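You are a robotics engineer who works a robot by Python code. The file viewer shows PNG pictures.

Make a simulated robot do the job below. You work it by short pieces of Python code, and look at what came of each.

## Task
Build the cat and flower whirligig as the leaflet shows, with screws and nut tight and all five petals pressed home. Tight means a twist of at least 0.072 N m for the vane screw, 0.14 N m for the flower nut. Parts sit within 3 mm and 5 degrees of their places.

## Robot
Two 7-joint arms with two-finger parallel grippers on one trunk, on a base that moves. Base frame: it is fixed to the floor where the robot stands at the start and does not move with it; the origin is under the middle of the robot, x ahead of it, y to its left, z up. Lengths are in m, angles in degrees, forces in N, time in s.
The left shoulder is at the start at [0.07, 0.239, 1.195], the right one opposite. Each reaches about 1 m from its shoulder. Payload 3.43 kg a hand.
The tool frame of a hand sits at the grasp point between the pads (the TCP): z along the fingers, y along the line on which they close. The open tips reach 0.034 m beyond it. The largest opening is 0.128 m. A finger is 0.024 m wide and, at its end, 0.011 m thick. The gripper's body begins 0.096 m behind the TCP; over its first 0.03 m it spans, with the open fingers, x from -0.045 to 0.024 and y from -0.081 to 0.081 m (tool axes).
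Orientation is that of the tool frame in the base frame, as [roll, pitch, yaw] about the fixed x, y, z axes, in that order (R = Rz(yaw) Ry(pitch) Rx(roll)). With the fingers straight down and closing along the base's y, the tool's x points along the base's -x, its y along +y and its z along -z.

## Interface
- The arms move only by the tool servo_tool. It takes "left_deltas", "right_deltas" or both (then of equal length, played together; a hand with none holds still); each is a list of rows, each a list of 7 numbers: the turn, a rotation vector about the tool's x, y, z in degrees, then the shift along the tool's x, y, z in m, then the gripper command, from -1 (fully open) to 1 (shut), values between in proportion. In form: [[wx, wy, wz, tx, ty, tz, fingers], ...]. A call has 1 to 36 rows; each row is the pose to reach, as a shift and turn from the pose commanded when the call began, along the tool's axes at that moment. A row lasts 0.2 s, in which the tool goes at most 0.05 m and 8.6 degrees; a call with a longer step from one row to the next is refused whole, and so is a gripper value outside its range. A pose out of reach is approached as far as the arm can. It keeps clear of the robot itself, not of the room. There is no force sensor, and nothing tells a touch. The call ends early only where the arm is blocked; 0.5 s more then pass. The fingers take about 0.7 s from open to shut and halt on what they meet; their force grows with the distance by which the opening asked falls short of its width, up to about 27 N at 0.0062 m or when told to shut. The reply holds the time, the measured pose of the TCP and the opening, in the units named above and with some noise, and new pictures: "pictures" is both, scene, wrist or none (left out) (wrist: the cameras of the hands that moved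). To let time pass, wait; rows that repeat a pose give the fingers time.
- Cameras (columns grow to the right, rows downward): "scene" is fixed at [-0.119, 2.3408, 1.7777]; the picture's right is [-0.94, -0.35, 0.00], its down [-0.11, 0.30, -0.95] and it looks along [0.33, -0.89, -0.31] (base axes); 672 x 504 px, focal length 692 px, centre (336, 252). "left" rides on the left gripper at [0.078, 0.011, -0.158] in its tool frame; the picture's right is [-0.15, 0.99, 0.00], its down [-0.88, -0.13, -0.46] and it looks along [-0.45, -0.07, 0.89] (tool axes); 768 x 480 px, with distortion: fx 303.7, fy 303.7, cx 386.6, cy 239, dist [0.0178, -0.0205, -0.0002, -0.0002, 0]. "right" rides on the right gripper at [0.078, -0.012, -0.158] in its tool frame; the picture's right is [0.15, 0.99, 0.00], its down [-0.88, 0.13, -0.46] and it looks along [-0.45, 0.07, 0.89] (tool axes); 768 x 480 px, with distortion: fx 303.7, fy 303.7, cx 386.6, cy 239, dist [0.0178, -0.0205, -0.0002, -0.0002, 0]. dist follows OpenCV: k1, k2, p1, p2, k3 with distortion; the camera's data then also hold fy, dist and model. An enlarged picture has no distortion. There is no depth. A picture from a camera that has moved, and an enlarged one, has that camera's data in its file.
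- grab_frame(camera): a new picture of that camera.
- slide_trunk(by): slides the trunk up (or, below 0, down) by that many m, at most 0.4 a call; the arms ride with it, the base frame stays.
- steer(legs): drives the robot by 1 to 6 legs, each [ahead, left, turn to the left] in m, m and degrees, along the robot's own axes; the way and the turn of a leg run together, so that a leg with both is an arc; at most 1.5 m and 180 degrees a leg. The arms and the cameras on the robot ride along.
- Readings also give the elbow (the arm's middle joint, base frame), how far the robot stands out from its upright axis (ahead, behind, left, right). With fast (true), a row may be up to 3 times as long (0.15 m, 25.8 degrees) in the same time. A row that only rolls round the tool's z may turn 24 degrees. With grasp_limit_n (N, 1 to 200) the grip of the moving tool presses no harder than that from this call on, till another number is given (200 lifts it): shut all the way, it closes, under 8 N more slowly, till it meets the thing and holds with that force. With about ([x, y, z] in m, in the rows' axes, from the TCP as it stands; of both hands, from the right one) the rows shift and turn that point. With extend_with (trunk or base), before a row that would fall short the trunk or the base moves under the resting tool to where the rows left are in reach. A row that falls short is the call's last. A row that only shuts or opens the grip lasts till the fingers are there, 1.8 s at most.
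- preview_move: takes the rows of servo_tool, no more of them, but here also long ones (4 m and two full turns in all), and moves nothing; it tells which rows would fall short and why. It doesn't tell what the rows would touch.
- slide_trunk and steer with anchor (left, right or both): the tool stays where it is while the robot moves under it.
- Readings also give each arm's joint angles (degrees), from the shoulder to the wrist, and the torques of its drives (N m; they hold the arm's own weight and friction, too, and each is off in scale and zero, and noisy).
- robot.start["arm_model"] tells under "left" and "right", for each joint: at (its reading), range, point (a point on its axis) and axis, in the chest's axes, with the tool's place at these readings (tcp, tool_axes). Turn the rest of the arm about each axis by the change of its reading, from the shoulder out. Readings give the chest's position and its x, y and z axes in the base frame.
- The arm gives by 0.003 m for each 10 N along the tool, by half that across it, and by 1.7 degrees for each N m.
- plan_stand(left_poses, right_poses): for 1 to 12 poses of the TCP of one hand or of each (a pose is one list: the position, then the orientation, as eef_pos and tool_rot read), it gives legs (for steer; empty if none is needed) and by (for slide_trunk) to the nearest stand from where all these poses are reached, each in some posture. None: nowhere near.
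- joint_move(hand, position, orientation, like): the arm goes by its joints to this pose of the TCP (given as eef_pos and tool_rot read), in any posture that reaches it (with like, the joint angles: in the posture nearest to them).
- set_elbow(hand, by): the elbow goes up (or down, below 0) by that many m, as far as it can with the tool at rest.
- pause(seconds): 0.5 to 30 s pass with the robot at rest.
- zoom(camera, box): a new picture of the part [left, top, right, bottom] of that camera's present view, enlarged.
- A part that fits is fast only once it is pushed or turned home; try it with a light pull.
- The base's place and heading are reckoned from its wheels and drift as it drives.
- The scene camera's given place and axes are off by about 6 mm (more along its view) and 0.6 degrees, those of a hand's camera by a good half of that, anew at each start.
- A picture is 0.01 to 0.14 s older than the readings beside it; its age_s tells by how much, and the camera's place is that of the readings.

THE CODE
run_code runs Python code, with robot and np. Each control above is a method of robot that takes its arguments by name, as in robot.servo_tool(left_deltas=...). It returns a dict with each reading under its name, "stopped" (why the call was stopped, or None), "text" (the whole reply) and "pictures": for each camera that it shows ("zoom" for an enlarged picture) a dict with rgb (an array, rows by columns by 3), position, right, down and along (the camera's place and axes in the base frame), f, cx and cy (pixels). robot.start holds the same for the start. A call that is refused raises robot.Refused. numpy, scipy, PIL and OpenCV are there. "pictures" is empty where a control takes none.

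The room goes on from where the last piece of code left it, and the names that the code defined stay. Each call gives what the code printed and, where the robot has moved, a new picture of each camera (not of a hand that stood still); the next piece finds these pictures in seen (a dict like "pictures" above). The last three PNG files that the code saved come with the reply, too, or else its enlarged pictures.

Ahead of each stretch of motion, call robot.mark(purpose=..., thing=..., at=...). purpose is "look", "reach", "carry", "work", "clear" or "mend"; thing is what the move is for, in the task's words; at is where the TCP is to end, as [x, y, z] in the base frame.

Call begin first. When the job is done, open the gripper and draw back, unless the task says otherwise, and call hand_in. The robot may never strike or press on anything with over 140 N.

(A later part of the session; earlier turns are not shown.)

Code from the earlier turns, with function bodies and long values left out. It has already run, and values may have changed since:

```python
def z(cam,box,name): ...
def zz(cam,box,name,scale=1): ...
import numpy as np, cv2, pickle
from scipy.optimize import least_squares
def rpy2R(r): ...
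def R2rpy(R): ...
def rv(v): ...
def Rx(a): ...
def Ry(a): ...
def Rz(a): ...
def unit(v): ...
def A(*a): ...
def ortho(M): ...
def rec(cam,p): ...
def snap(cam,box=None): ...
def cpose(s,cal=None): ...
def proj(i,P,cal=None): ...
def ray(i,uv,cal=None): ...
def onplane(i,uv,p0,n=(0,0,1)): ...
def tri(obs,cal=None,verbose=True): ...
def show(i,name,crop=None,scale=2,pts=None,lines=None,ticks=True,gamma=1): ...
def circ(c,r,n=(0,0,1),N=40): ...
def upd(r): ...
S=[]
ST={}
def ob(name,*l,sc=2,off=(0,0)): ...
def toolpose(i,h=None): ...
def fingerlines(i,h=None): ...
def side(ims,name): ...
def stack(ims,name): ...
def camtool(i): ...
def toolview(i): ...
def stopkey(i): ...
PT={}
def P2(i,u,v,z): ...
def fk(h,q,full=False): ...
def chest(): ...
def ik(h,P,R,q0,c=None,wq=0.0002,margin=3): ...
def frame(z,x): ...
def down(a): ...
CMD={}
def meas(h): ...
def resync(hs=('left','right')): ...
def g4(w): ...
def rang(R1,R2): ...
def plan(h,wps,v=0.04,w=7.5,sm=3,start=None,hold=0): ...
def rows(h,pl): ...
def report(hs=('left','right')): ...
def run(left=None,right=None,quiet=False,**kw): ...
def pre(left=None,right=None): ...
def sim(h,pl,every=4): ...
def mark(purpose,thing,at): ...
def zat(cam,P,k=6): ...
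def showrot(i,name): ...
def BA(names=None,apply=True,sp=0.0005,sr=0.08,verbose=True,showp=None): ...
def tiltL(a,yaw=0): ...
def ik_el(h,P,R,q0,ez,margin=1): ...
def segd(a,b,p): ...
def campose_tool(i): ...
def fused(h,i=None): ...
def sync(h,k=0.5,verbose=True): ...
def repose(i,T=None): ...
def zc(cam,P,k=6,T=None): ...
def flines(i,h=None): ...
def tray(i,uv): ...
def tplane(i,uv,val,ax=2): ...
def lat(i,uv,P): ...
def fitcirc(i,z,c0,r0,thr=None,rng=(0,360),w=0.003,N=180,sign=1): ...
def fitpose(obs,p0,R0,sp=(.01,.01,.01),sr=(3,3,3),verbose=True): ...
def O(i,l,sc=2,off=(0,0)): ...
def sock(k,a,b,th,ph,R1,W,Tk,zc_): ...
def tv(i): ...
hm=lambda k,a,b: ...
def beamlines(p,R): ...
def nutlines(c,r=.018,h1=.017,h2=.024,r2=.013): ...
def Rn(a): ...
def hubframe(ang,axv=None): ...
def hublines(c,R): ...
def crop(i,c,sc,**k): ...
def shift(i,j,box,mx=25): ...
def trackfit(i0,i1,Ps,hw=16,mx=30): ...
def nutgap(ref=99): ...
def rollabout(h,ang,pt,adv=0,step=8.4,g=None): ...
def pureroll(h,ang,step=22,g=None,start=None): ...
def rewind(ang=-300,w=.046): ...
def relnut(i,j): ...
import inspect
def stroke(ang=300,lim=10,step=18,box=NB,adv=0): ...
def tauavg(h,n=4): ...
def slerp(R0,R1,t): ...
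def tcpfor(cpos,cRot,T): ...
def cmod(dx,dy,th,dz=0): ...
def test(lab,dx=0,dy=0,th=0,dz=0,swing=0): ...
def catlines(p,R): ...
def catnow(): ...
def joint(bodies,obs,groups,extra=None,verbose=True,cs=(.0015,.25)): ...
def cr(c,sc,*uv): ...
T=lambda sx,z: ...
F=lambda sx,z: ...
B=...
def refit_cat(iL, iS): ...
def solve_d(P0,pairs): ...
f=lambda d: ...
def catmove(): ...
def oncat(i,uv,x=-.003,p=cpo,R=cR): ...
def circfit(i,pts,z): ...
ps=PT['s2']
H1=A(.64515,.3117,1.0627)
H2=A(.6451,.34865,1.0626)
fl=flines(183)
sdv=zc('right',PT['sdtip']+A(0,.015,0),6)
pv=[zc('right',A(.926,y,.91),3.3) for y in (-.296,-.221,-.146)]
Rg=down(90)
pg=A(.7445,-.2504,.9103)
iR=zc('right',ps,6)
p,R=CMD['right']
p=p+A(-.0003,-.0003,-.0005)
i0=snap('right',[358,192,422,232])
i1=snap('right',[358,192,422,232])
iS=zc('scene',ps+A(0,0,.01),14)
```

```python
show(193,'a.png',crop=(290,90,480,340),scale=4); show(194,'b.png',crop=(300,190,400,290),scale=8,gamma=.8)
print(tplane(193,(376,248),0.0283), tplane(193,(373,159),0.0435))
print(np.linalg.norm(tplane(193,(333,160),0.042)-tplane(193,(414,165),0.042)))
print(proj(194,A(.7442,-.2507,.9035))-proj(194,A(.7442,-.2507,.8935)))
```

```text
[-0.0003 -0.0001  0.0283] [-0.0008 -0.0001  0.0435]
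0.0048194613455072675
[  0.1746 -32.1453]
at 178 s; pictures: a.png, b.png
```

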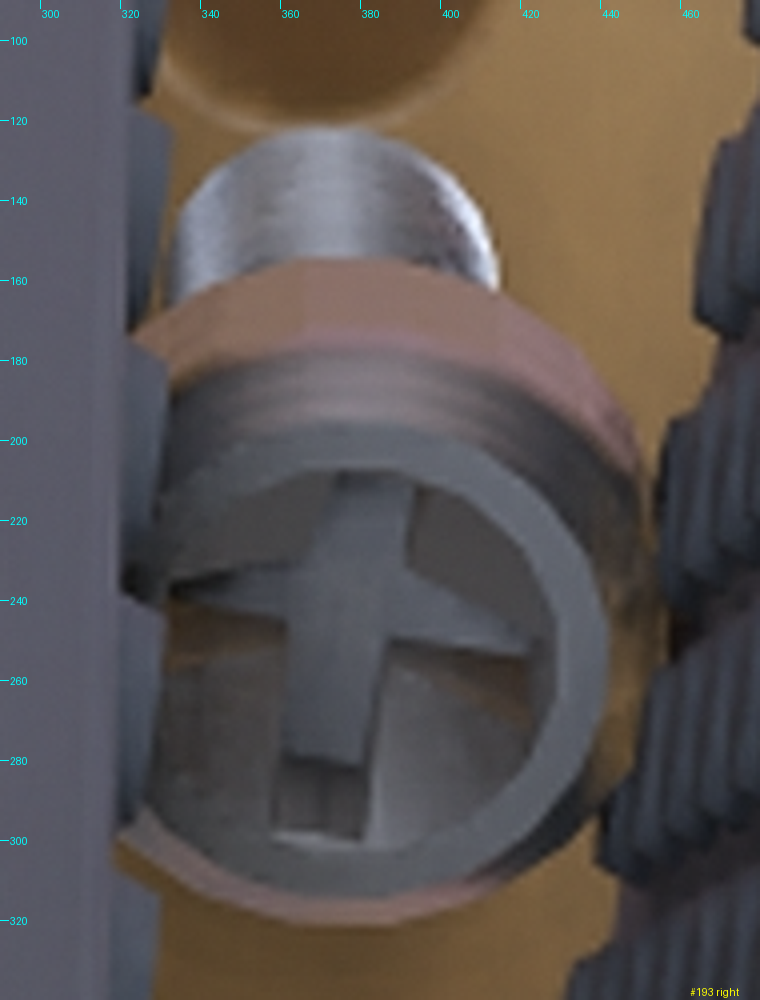

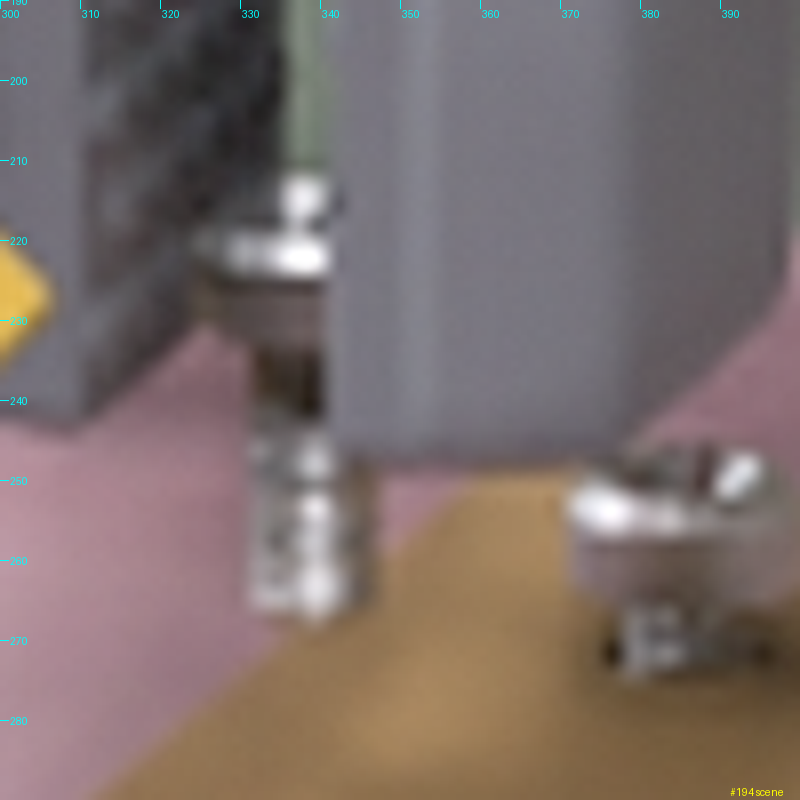

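```python
scrT=A(-.0004,-.0001,.0437); R1=down(230); p1=H1+A(0,0,.004)-R1@scrT
wps=[dict(p=A(.735,-.19,1.0),R=down(110)),dict(p=A(.705,.08,1.135),R=down(175)),dict(p=p1+A(.006,-.025,.025),R=down(226)),dict(p=p1,R=R1,v=.012)]
pl=plan('right',wps); print(len(pl)); sim('right',pl); pre(None,pl)
```

```text
25
0 [ 0.744 -0.247  0.936] [  89.   62. -108.  102.  -94.   72.  -45.] 0.000 0.0 [ 0.5  -0.46  1.28]
4 [ 0.733 -0.169  1.009] [  95.   57. -105.  109.  -91.   79.  -57.] 0.000 0.0 [ 0.53 -0.43  1.31]
8 [ 0.719 -0.049  1.071] [ 100.   44. -101.  112.  -85.   83.  -71.] 0.000 0.0 [ 0.59 -0.36  1.34]
12 [0.705 0.069 1.126] [103.  30. -96. 108. -79.  87. -89.] 0.000 0.0 [ 0.63 -0.26  1.38]
16 [0.677 0.188 1.135] [ 102.   15.  -93.  101.  -79.   88. -110.] 0.000 0.0 [ 0.66 -0.15  1.38]
20 [0.651 0.288 1.13 ] [ 100.    1.  -92.   92.  -80.   88. -130.] 0.000 0.0 [ 0.65 -0.05  1.37]
24 [0.645 0.311 1.11 ] [  99.   -2.  -92.   89.  -81.   87. -133.] 0.000 0.0 [ 0.65 -0.03  1.36]
25 rows: every row is in reach
at 178 s; pictures: scene
```

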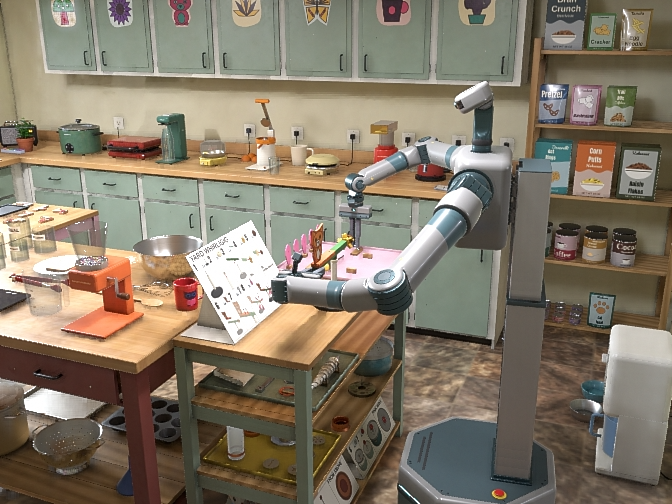

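```python
p1=H1+A(0,0,.006)-R1@scrT; wps[-1]['p']=p1
run(None,plan('right',wps),quiet=True); report(['right']); sync('right',.5)
SB=[358,186,422,226]
iR=snap('right',SB); repose(iR); iS=zc('scene',H1+A(0,0,.008),14); iL=zc('left',H1+A(0,0,.008),8)
p,R=CMD['right']; tip=p+R@scrT
show(iR,'a.png',lines=[circ(H1,.003)] if False else None,pts=[H1,tip],gamma=.7); 
side([crop(iS,(236,150,436,350),3,pts=[H1,tip],gamma=.7),crop(iL,(284,140,484,340),3,pts=[H1,tip],gamma=.7)],'b.png'); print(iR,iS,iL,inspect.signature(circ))
```

```text
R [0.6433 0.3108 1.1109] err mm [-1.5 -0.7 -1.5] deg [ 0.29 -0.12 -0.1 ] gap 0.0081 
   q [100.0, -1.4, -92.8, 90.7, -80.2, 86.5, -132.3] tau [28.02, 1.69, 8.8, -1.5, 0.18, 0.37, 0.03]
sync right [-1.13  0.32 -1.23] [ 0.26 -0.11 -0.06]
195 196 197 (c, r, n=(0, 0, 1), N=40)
at 184 s; pictures: scene, right, a.png, b.png
```

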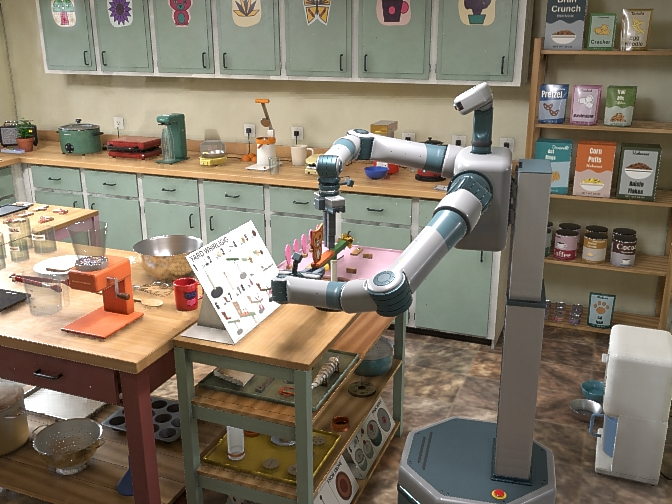

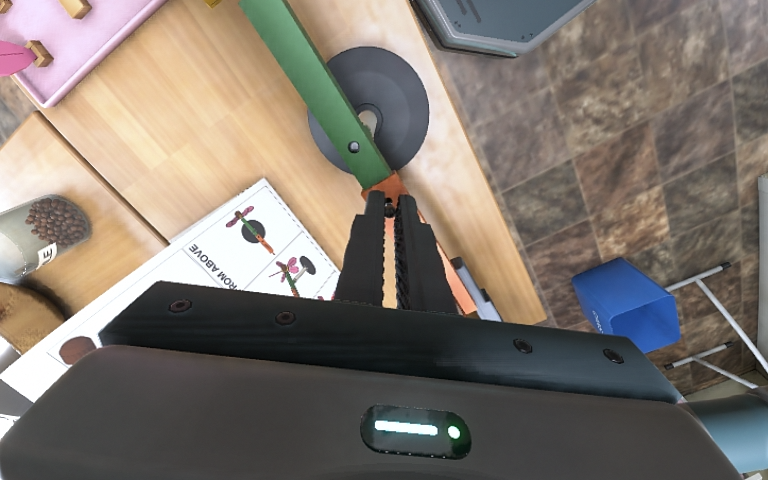

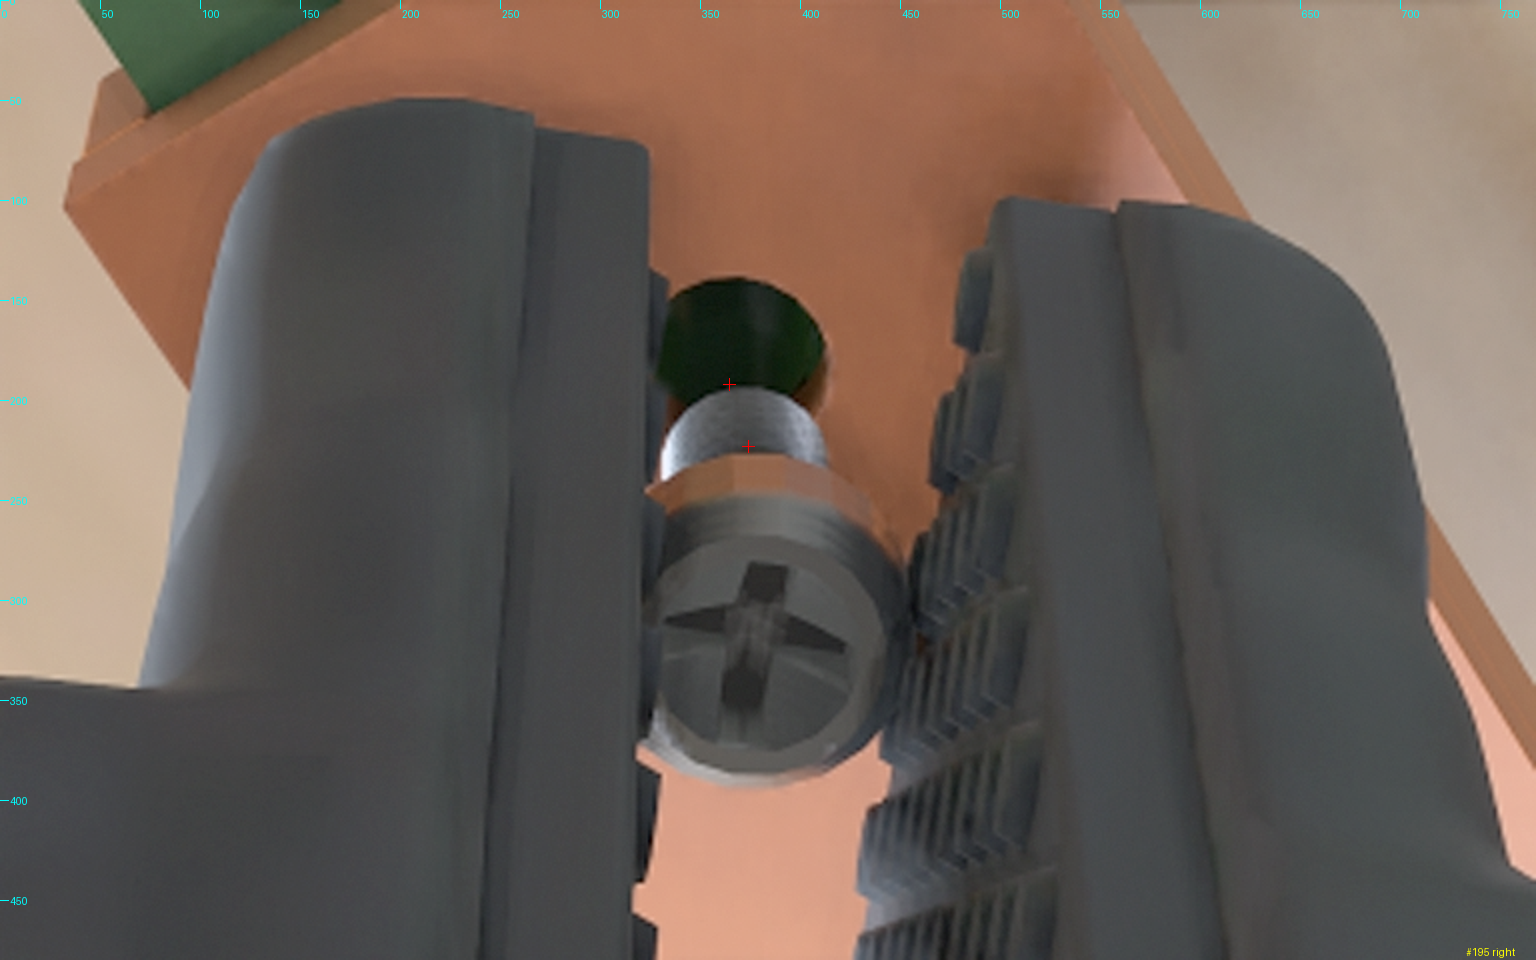

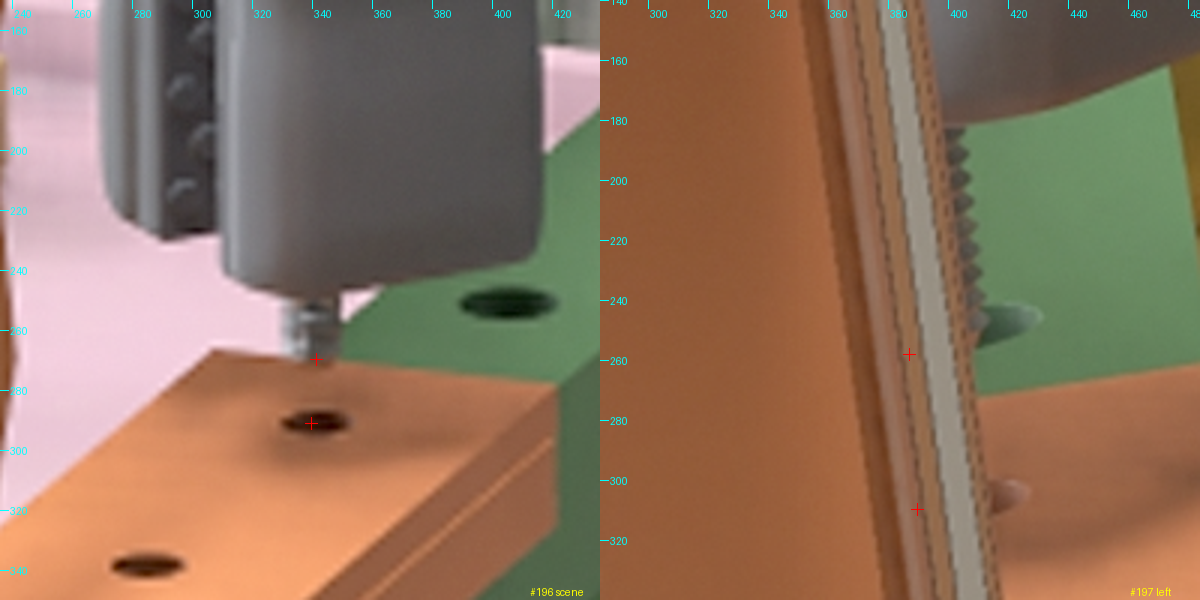

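```python
c1=circfit(195,[(735,277),(680,296),(800,305),(826,350),(829,375),(815,415),(770,283),(703,283)],1.0627); print(c1)
def circfit_r(i,pts,z,r):
    P=np.array([onplane(i,(u/2,v/2),A(0,0,z))[:2] for u,v in pts]); s=least_squares(lambda x:np.linalg.norm(P-x[:2],axis=1)-r,[*P.mean(0)]) 
    s=least_squares(lambda x:np.linalg.norm(P-x[:2],axis=1)-r,H1[:2] if np.linalg.norm(P.mean(0)-H1[:2])<.01 else H2[:2]); return s.x,np.round(s.fun*1e3,2)
c,res=circfit_r(195,[(735,277),(680,296),(800,305),(826,350),(829,375),(815,415),(770,283),(703,283)],1.0627,.00296); print(c,res)
goal=A(c[0]+.0003,c[1]+.0003,1.0627); print('tip',tip,'goal-tip',(goal-tip)*1e3)
```

```text
(array([644.73, 311.32,   2.88]), array([ 0.03, -0.04, -0.05, -0.03,  0.01,  0.02,  0.05,  0.01]))
[0.6448 0.3114] [ 0.04 -0.09 -0.02 -0.03 -0.   -0.04  0.07 -0.02]
tip [0.6446 0.312  1.0681] goal-tip [ 0.5041 -0.3064 -5.384 ]
at 184 s; pictures: none, as the robot has not moved
```

```python
def hmove(ref,refS,boxS,boxR,PR,Ptip,show_=True,box=None):
    iR=snap('right',box or SB); repose(iR); iS=zc('scene',HZ,14)
    dS,q1=shift(refS,iS,boxS,mx=70); dR,q2=shift(ref,iR,boxR,mx=110)
    f=lambda d:np.concatenate([proj(refS,Ptip+d*1e-3)-proj(refS,Ptip)-dS,(proj(ref,PR-d*1e-3)-proj(ref,PR)-dR)/2])
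    s=least_squares(f,np.zeros(3)); print('true move',np.round(s.x,2),'res',np.round(s.fun,1),q1,q2,'cmd',np.round((CMD['right'][0]-pref)*1e3,2))
    if show_: side([crop(iR,(0,0,520,420),1.5,gamma=.7),crop(iS,(236,150,436,360),3,gamma=.7)],'a.png')
    return iR,iS
HZ=H1+A(0,0,.008); pref=CMD['right'][0].copy(); PR=onplane(195,(32,103),A(0,0,1.0627))
p,R=CMD['right']; p2=p+A(.00035,-.0003,0)
run(None,[(p2+A(0,0,-z),R,1.0) for z in (.001,.0035,.0055,.007,.0084)],quiet=True); report(['right'])
print(hmove(195,196,(330,200,425,242),(15,60,90,140),PR,tip))
```

```text
R [0.6443 0.3111 1.1042] err mm [-0.3 -0.2  0.8] deg [ 0.17 -0.06 -0.07] gap 0.0081 
   q [99.5, -1.3, -93.3, 90.8, -80.8, 86.1, -132.3] tau [27.84, 1.8, 8.49, -1.92, 0.07, 0.23, 0.05]
true move [ 0.32 -0.56 -7.37] res [ 1.2  0.4  0.4 -0.5] 0.89 0.99 cmd [ 0.35 -0.3  -8.4 ]
(198, 199)
at 185 s; pictures: scene, right, a.png
```

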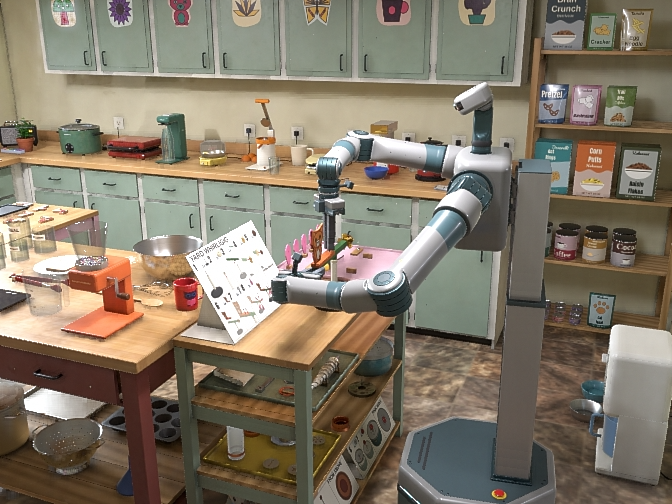

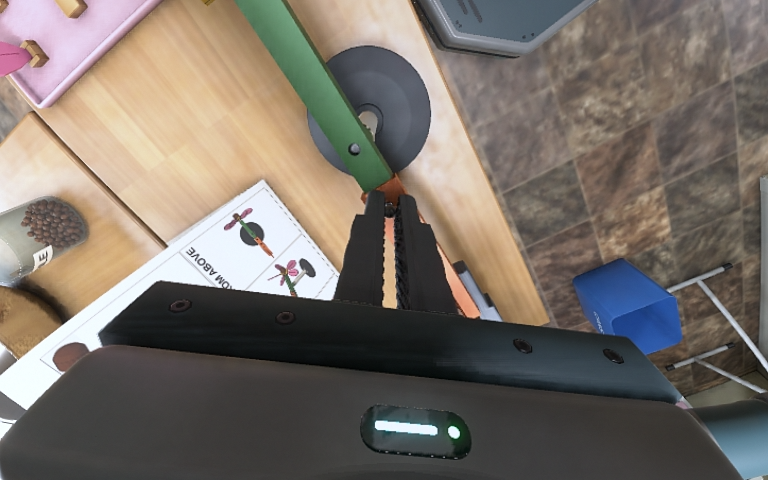

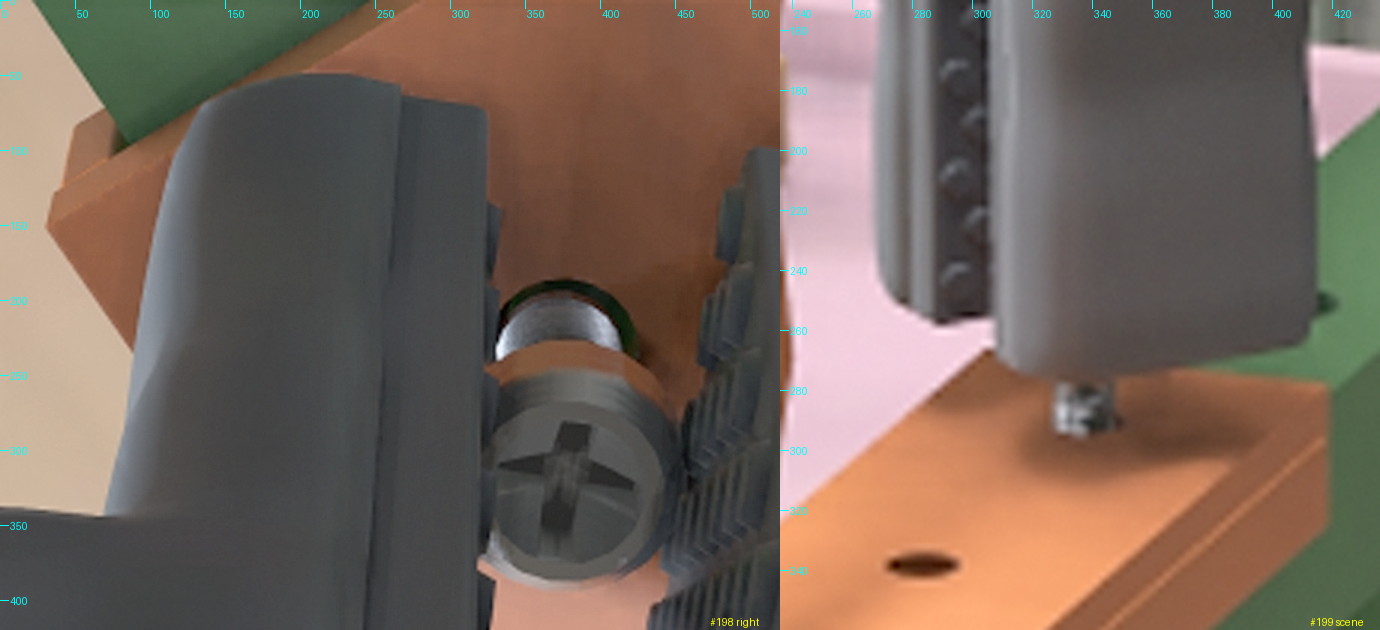

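```python
iL=zc('left',H1+A(0,0,.008),8)
side([crop(195,(310,130,460,400),3.5,gamma=.55),crop(198,(310,130,460,400),3.5,gamma=.55)],'a.png')
side([crop(197,(370,160,460,340),5,gamma=.6),crop(iL,(370,160,460,340),5,gamma=.6)],'b.png')
print(shift(195,198,(335,270,440,380)))
```

```text
(array([0.0717, 0.2797]), 0.91)
at 185 s; pictures: a.png, b.png
```

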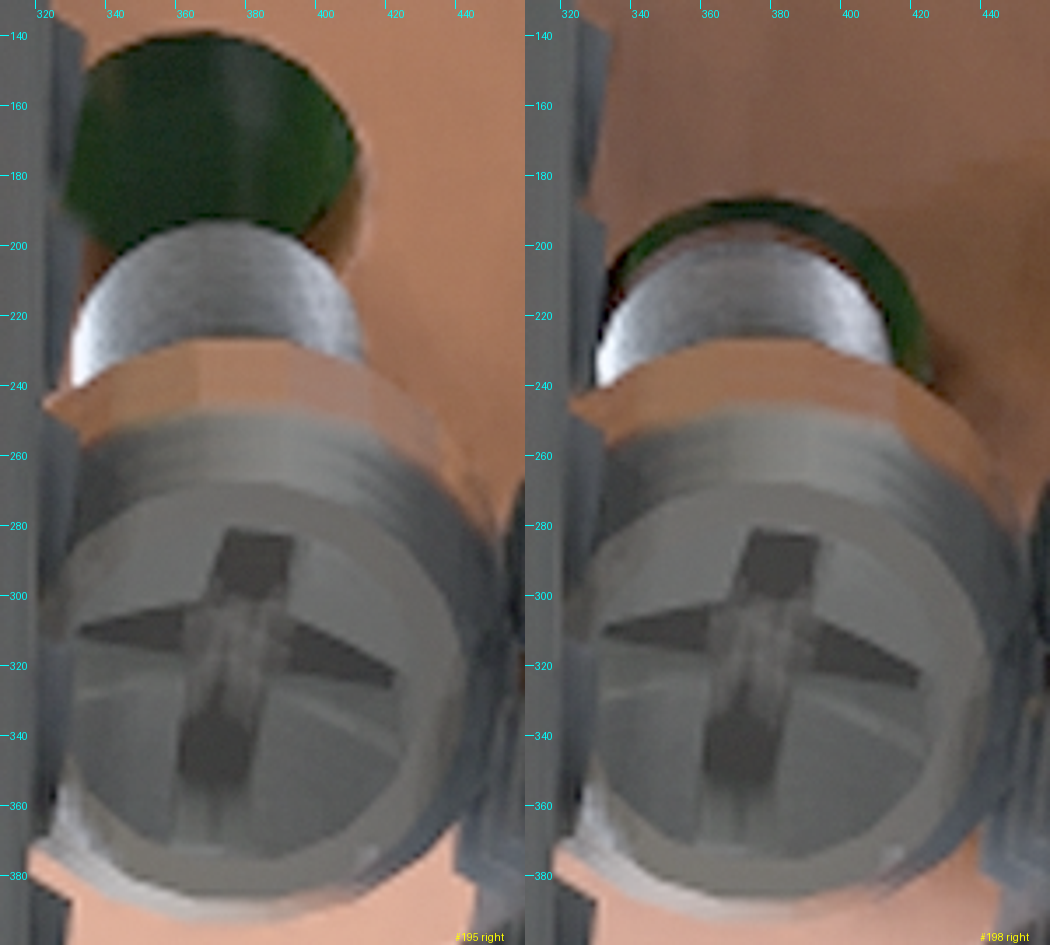

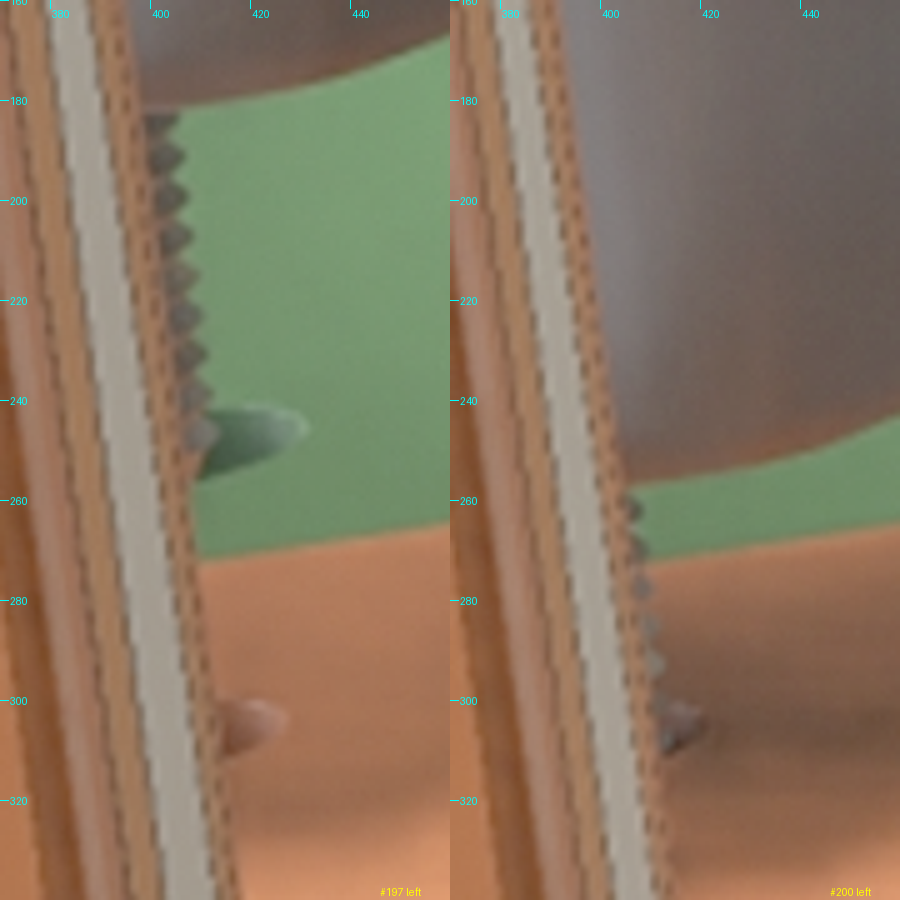

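```python
p,R=CMD['right']
run(None,[(p+A(0,.0003,-z),R,1.0) for z in (.001,.002,.003)],quiet=True); report(['right'])
a,b=hmove(195,196,(330,200,425,242),(15,60,90,140),PR,tip); print(a,b,shift(195,a,(335,270,440,380)))
```

```text
R [0.645  0.311  1.1014] err mm [ 0.4 -0.6  1. ] deg [ 0.17 -0.06 -0.07] gap 0.0081 
   q [99.3, -1.3, -93.4, 90.8, -81.0, 86.0, -132.3] tau [26.68, 1.71, 7.95, -0.53, 0.16, 0.2, 0.08]
true move [-0.42 -2.16 -2.49] res [ 8.9  3.   3.1 -3.6] 0.83 0.99 cmd [  0.35   0.   -11.4 ]
201 202 (array([0.0888, 0.1914]), 0.87)
at 186 s; pictures: scene, a.png
```

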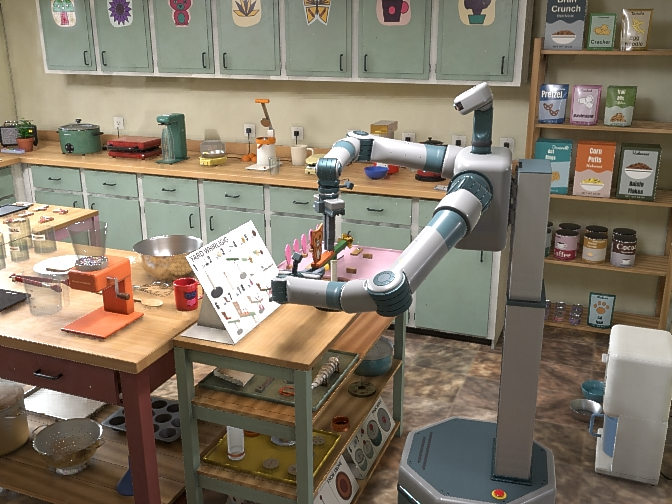

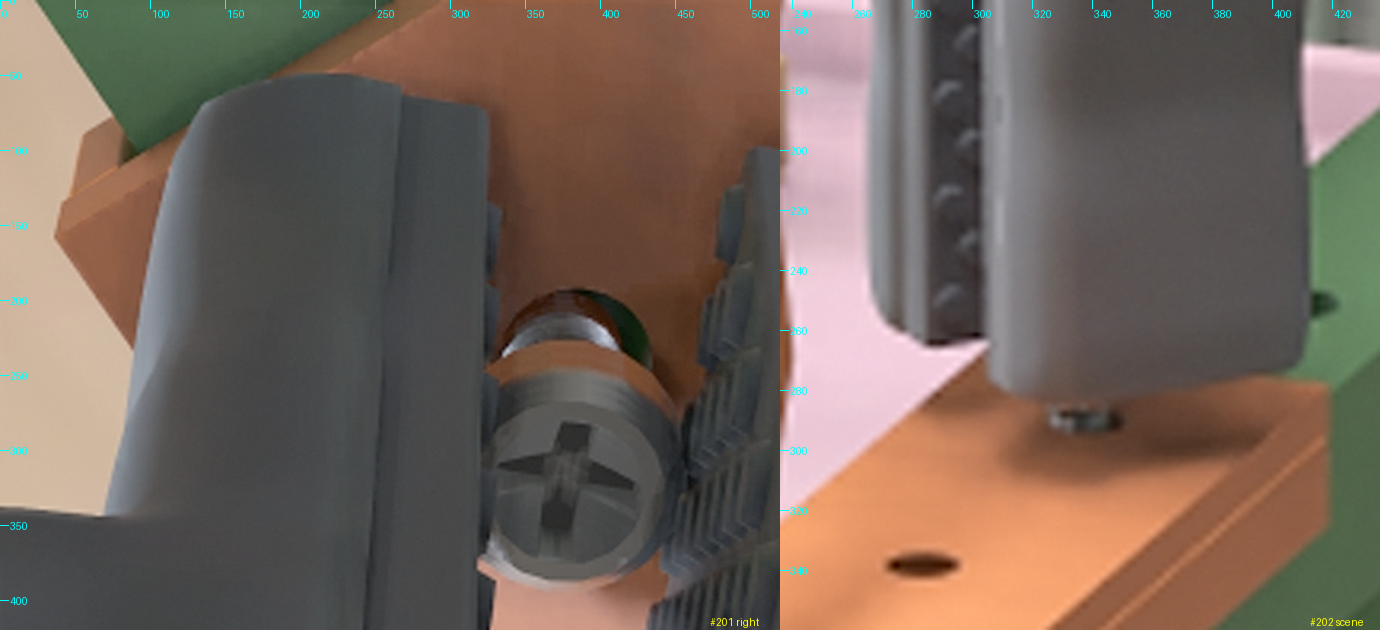

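```python
iP=snap('right',[300,110,428,190]); repose(iP); show(iP,'a.png',gamma=.7,lines=[circ(B['beam'][0],.0043)]+beamlines(B['beam'][0],B['beam'][1]))
print(shift(196,202,(262,150,312,232),mx=60), shift(196,202,(385,240,425,262)), shift(196,202,(268,328,302,348)))
iL2=zc('left',H1+A(0,0,.008),8); side([crop(200,(370,160,460,340),5,gamma=.6),crop(iL2,(370,160,460,340),5,gamma=.6)],'b.png'); print(iP,iL2,S[197]['cx'],S[200]['cx'],S[iL2]['cx'])
```

```text
(array([-4.4289, 35.5874]), 0.98) (array([2.1124, 0.0959]), 0.52) (array([-1.7713, -0.1445]), 1.0)
203 204 420.8 420.8 420.8
at 186 s; pictures: a.png, b.png
```

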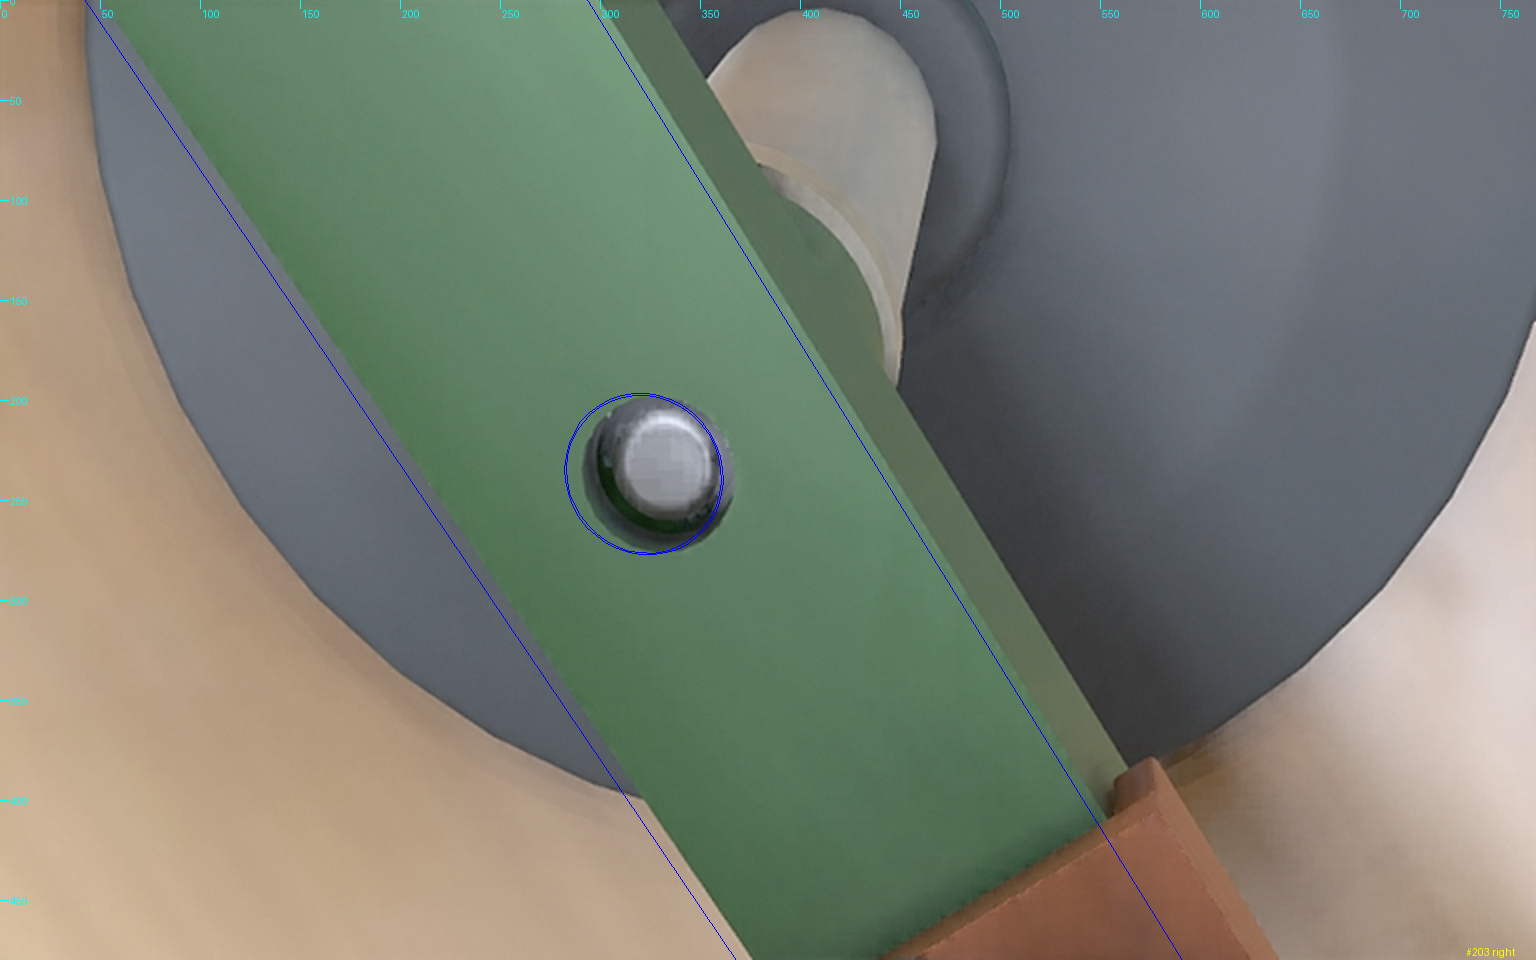

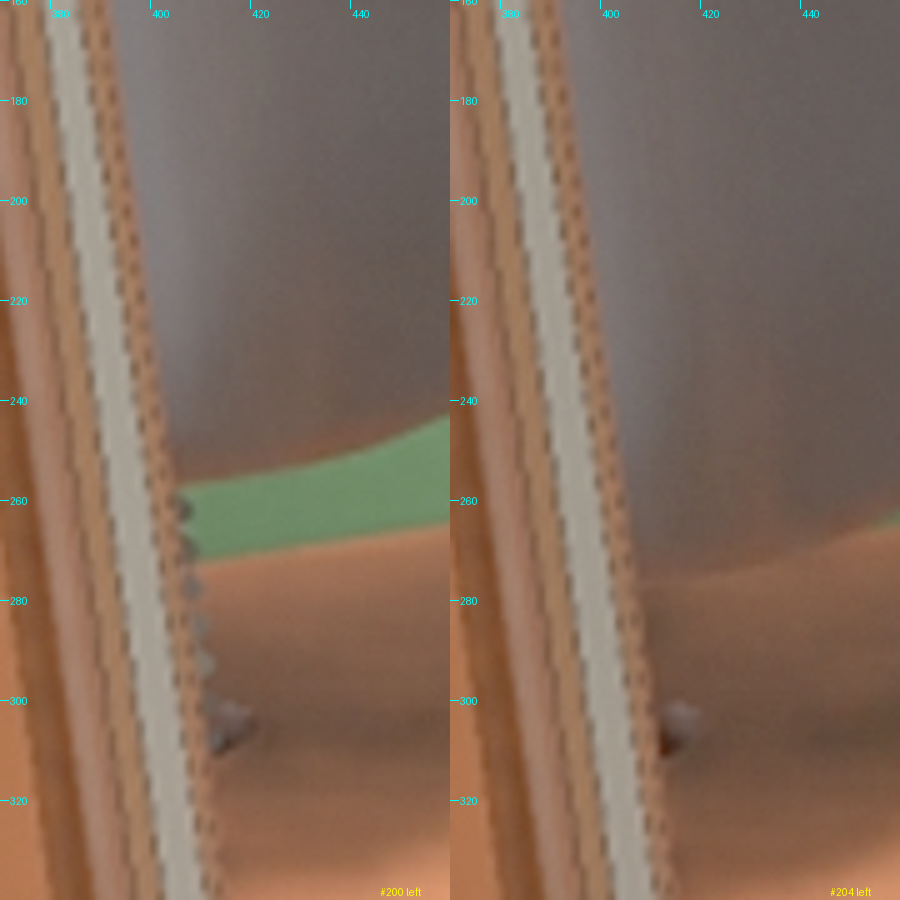

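```python
p,R=CMD['right']; tipn=p+R@scrT
zt=tipn[2]+0.0003   # the tip is about at the beam's top
piv=circfit(203,[(582,468),(735,478),(655,398),(662,552),(603,415),(715,530)],zt); print(piv)
e=[onplane(203,(u/2,v/2),A(0,0,zt)) for u,v in [(103,0),(752,958),(602,0),(1108,818)]]; print(np.round(e,5))
dirv=unit(unit(e[1]-e[0])+unit(e[3]-e[2])); hole=A(piv[0][0]*1e-3,piv[0][1]*1e-3,zt)+dirv*.045
print(dirv,hole,tipn,(hole-tipn)*1e3)
```

```text
(array([644.29, 267.31,   4.19]), array([-0.02,  0.03, -0.09, -0.04,  0.09,  0.02]))
[[0.6553 0.2324 1.057 ]
 [0.6551 0.2929 1.057 ]
 [0.6332 0.2459 1.057 ]
 [0.6331 0.2966 1.057 ]]
[-0.0028  1.      0.    ] [0.6442 0.3123 1.057 ] [0.645  0.312  1.0567] [-0.8145  0.3503  0.3   ]
at 186 s; pictures: none, as the robot has not moved
```

```python
def hm2():
    iR=snap('right',SB); repose(iR); iS=zc('scene',HZ,14); iP=snap('right',[300,110,428,190]); repose(iP)
    dS,q1=shift(196,iS,(262,150,312,232),mx=70); dP,q2=shift(203,iP,(280,190,380,285),mx=60)
    Pp=onplane(203,(329,238),A(0,0,zt)); d0=A(0,0,0.)
    f=lambda d:np.concatenate([proj(196,tip+d*1e-3)-proj(196,tip)-(dS-dS0),(proj(203,Pp-d*1e-3)-proj(203,Pp)-dP)])
    s=least_squares(f,np.zeros(3)); print('move since edge',np.round(s.x,2),'res',np.round(s.fun,1),q1,q2,'cmd',np.round((CMD['right'][0]-pe)*1e3,2),'screw in hand',shift(195,iR,(335,270,440,380)),'cat',shift(196,iS,(268,328,302,348))[0])
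    side([crop(iR,(0,0,520,420),1.5,gamma=.7),crop(iS,(236,150,436,360),3,gamma=.7)],'a.png'); return iR,iS,iP
dS0=shift(196,202,(262,150,312,232),mx=60)[0]; pe=CMD['right'][0].copy()
p,R=CMD['right']; c=A(-.0008,.00035,0)
run(None,[(p+c*.5+A(0,0,.0012),R,1.0),(p+c+A(0,0,.0015),R,1.0),(p+c+A(0,0,.0003),R,1.0),(p+c+A(0,0,-.001),R,1.0),(p+c+A(0,0,-.002),R,1.0)],quiet=True); report(['right']); print(hm2())
```

```text
R [0.6435 0.3116 1.0984] err mm [-0.3 -0.4  0. ] deg [ 0.17 -0.06 -0.07] gap 0.0081 
   q [99.0, -1.3, -93.6, 91.0, -81.3, 85.7, -132.0] tau [27.55, 1.49, 9.83, 0.21, 0.53, 0.49, 0.11]
move since edge [-1.06  0.25 -3.86] res [-0.6 -0.1 -0.2  0.2] 0.94 0.97 cmd [-0.8   0.35 -2.  ] screw in hand (array([-0.1237,  0.0445]), 0.83) cat [0.1116 0.492 ]
(205, 206, 207)
at 187 s; pictures: scene, right, a.png
```

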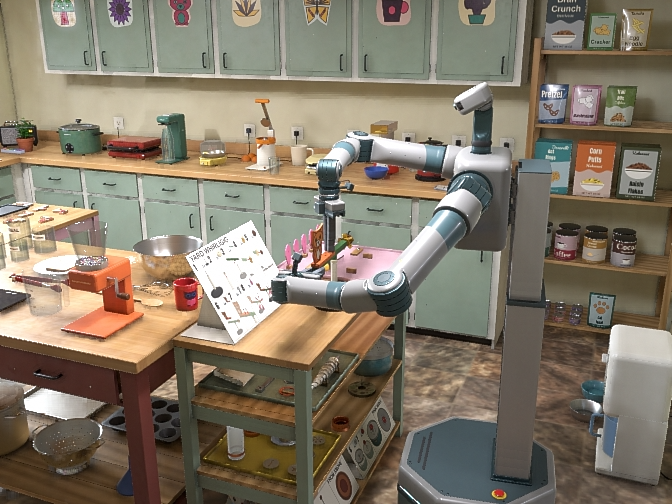

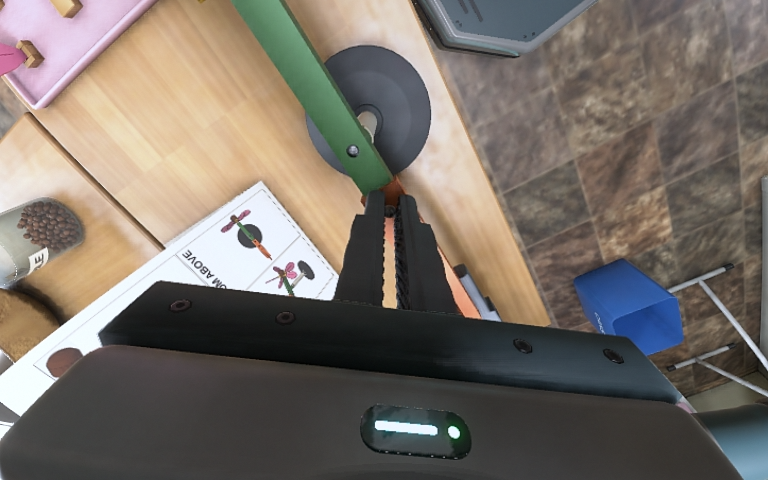

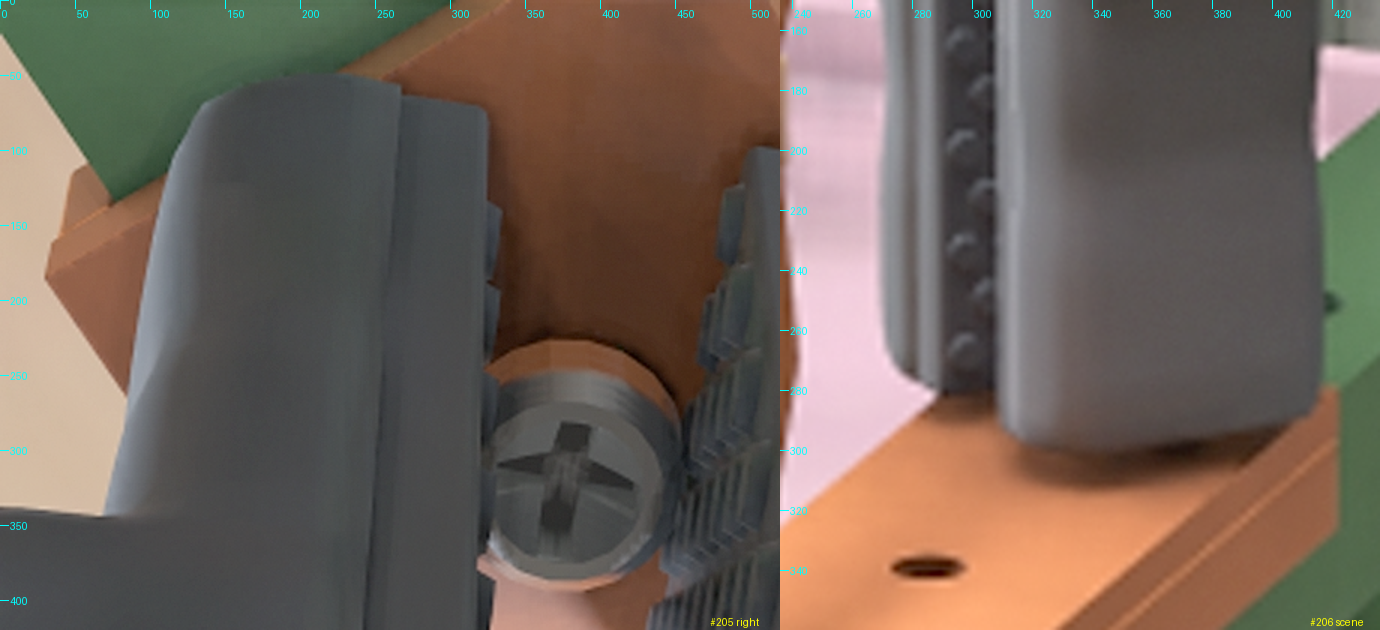

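```python
p,R=CMD['right']
run(None,[(p+A(0,0,-.0006),R,1.0),(p+A(0,0,-.0012),R,1.0)],quiet=True); report(['right']); print(hm2())
```

```text
R [0.6433 0.3117 1.0982] err mm [-0.5 -0.3  1. ] deg [-0.24 -0.24  0.03] gap 0.0081 
   q [99.1, -1.5, -93.7, 90.9, -81.4, 85.9, -131.9] tau [26.94, 1.28, 7.65, -0.9, 0.66, 0.46, 0.08]
move since edge [-1.03  0.21 -3.96] res [-1.  -0.2 -0.3  0.3] 0.94 0.97 cmd [-0.8   0.35 -3.2 ] screw in hand (array([ 0.0293, -0.0435]), 0.81) cat [0.6909 0.8228]
(208, 209, 210)
at 188 s; pictures: scene, a.png
```

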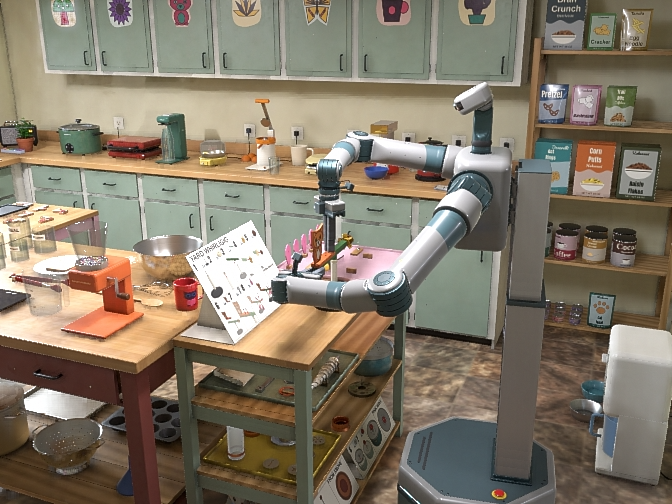

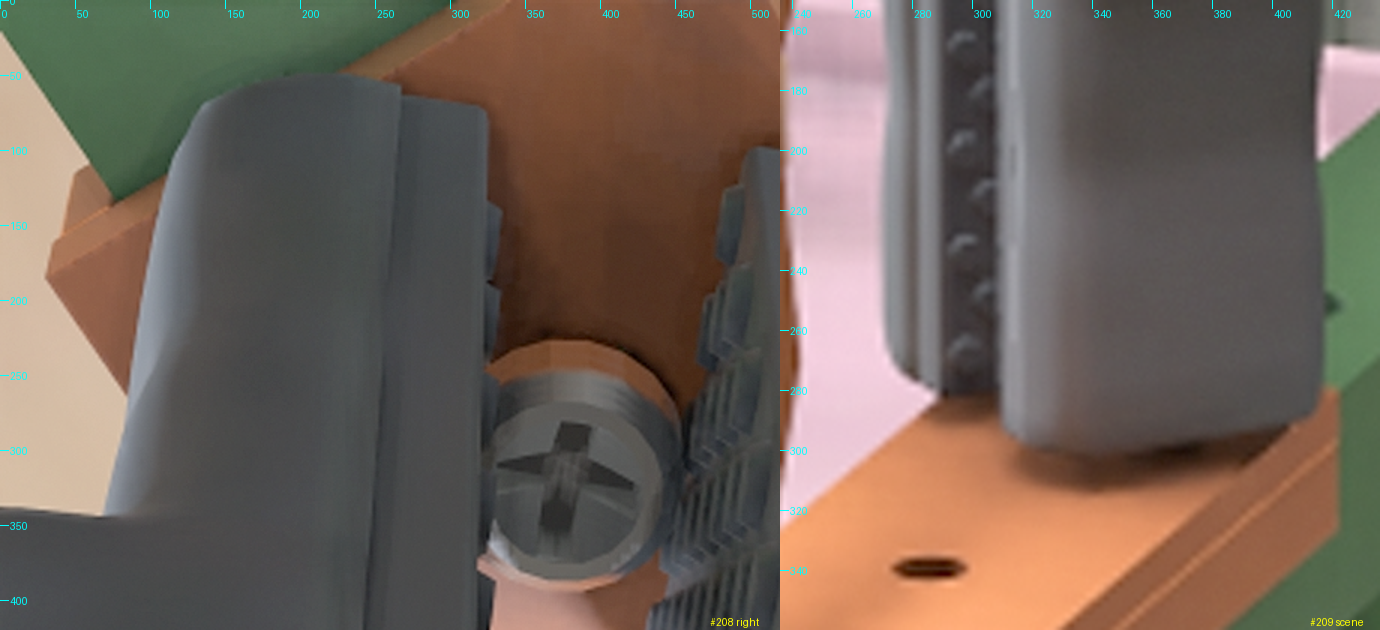

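```python
print(ST["right joints allow a turn about the tool's z of"])
mark('work','vane screw',CMD['right'][0])
a=snap('right',SB)
run(None,pureroll('right',300,18),quiet=True); report(['right']); b=snap('right',SB); iS=zc('scene',HZ,14)
print(ST["right joints allow a turn about the tool's z of"],shift(a,b,(335,270,440,380)))
side([crop(a,(280,180,480,420),2,gamma=.7),crop(b,(280,180,480,420),2,gamma=.7),crop(iS,(236,150,436,360),2.3,gamma=.7)],'a.png')
```

```text
[330.0, -40.0]
R [0.6449 0.3118 1.0962] err mm [ 1.1 -0.2 -1. ] deg [-0.05 -0.45 -0.27] gap 0.0081 
   q [120.9, -8.4, -120.8, 91.2, -55.3, 58.8, 157.4] tau [25.25, 4.2, 6.36, -3.2, 1.02, 0.27, -0.03]
[30.0, -340.0] (array([4.8787, 3.4643]), 0.29)
at 192 s; pictures: scene, right, a.png
```

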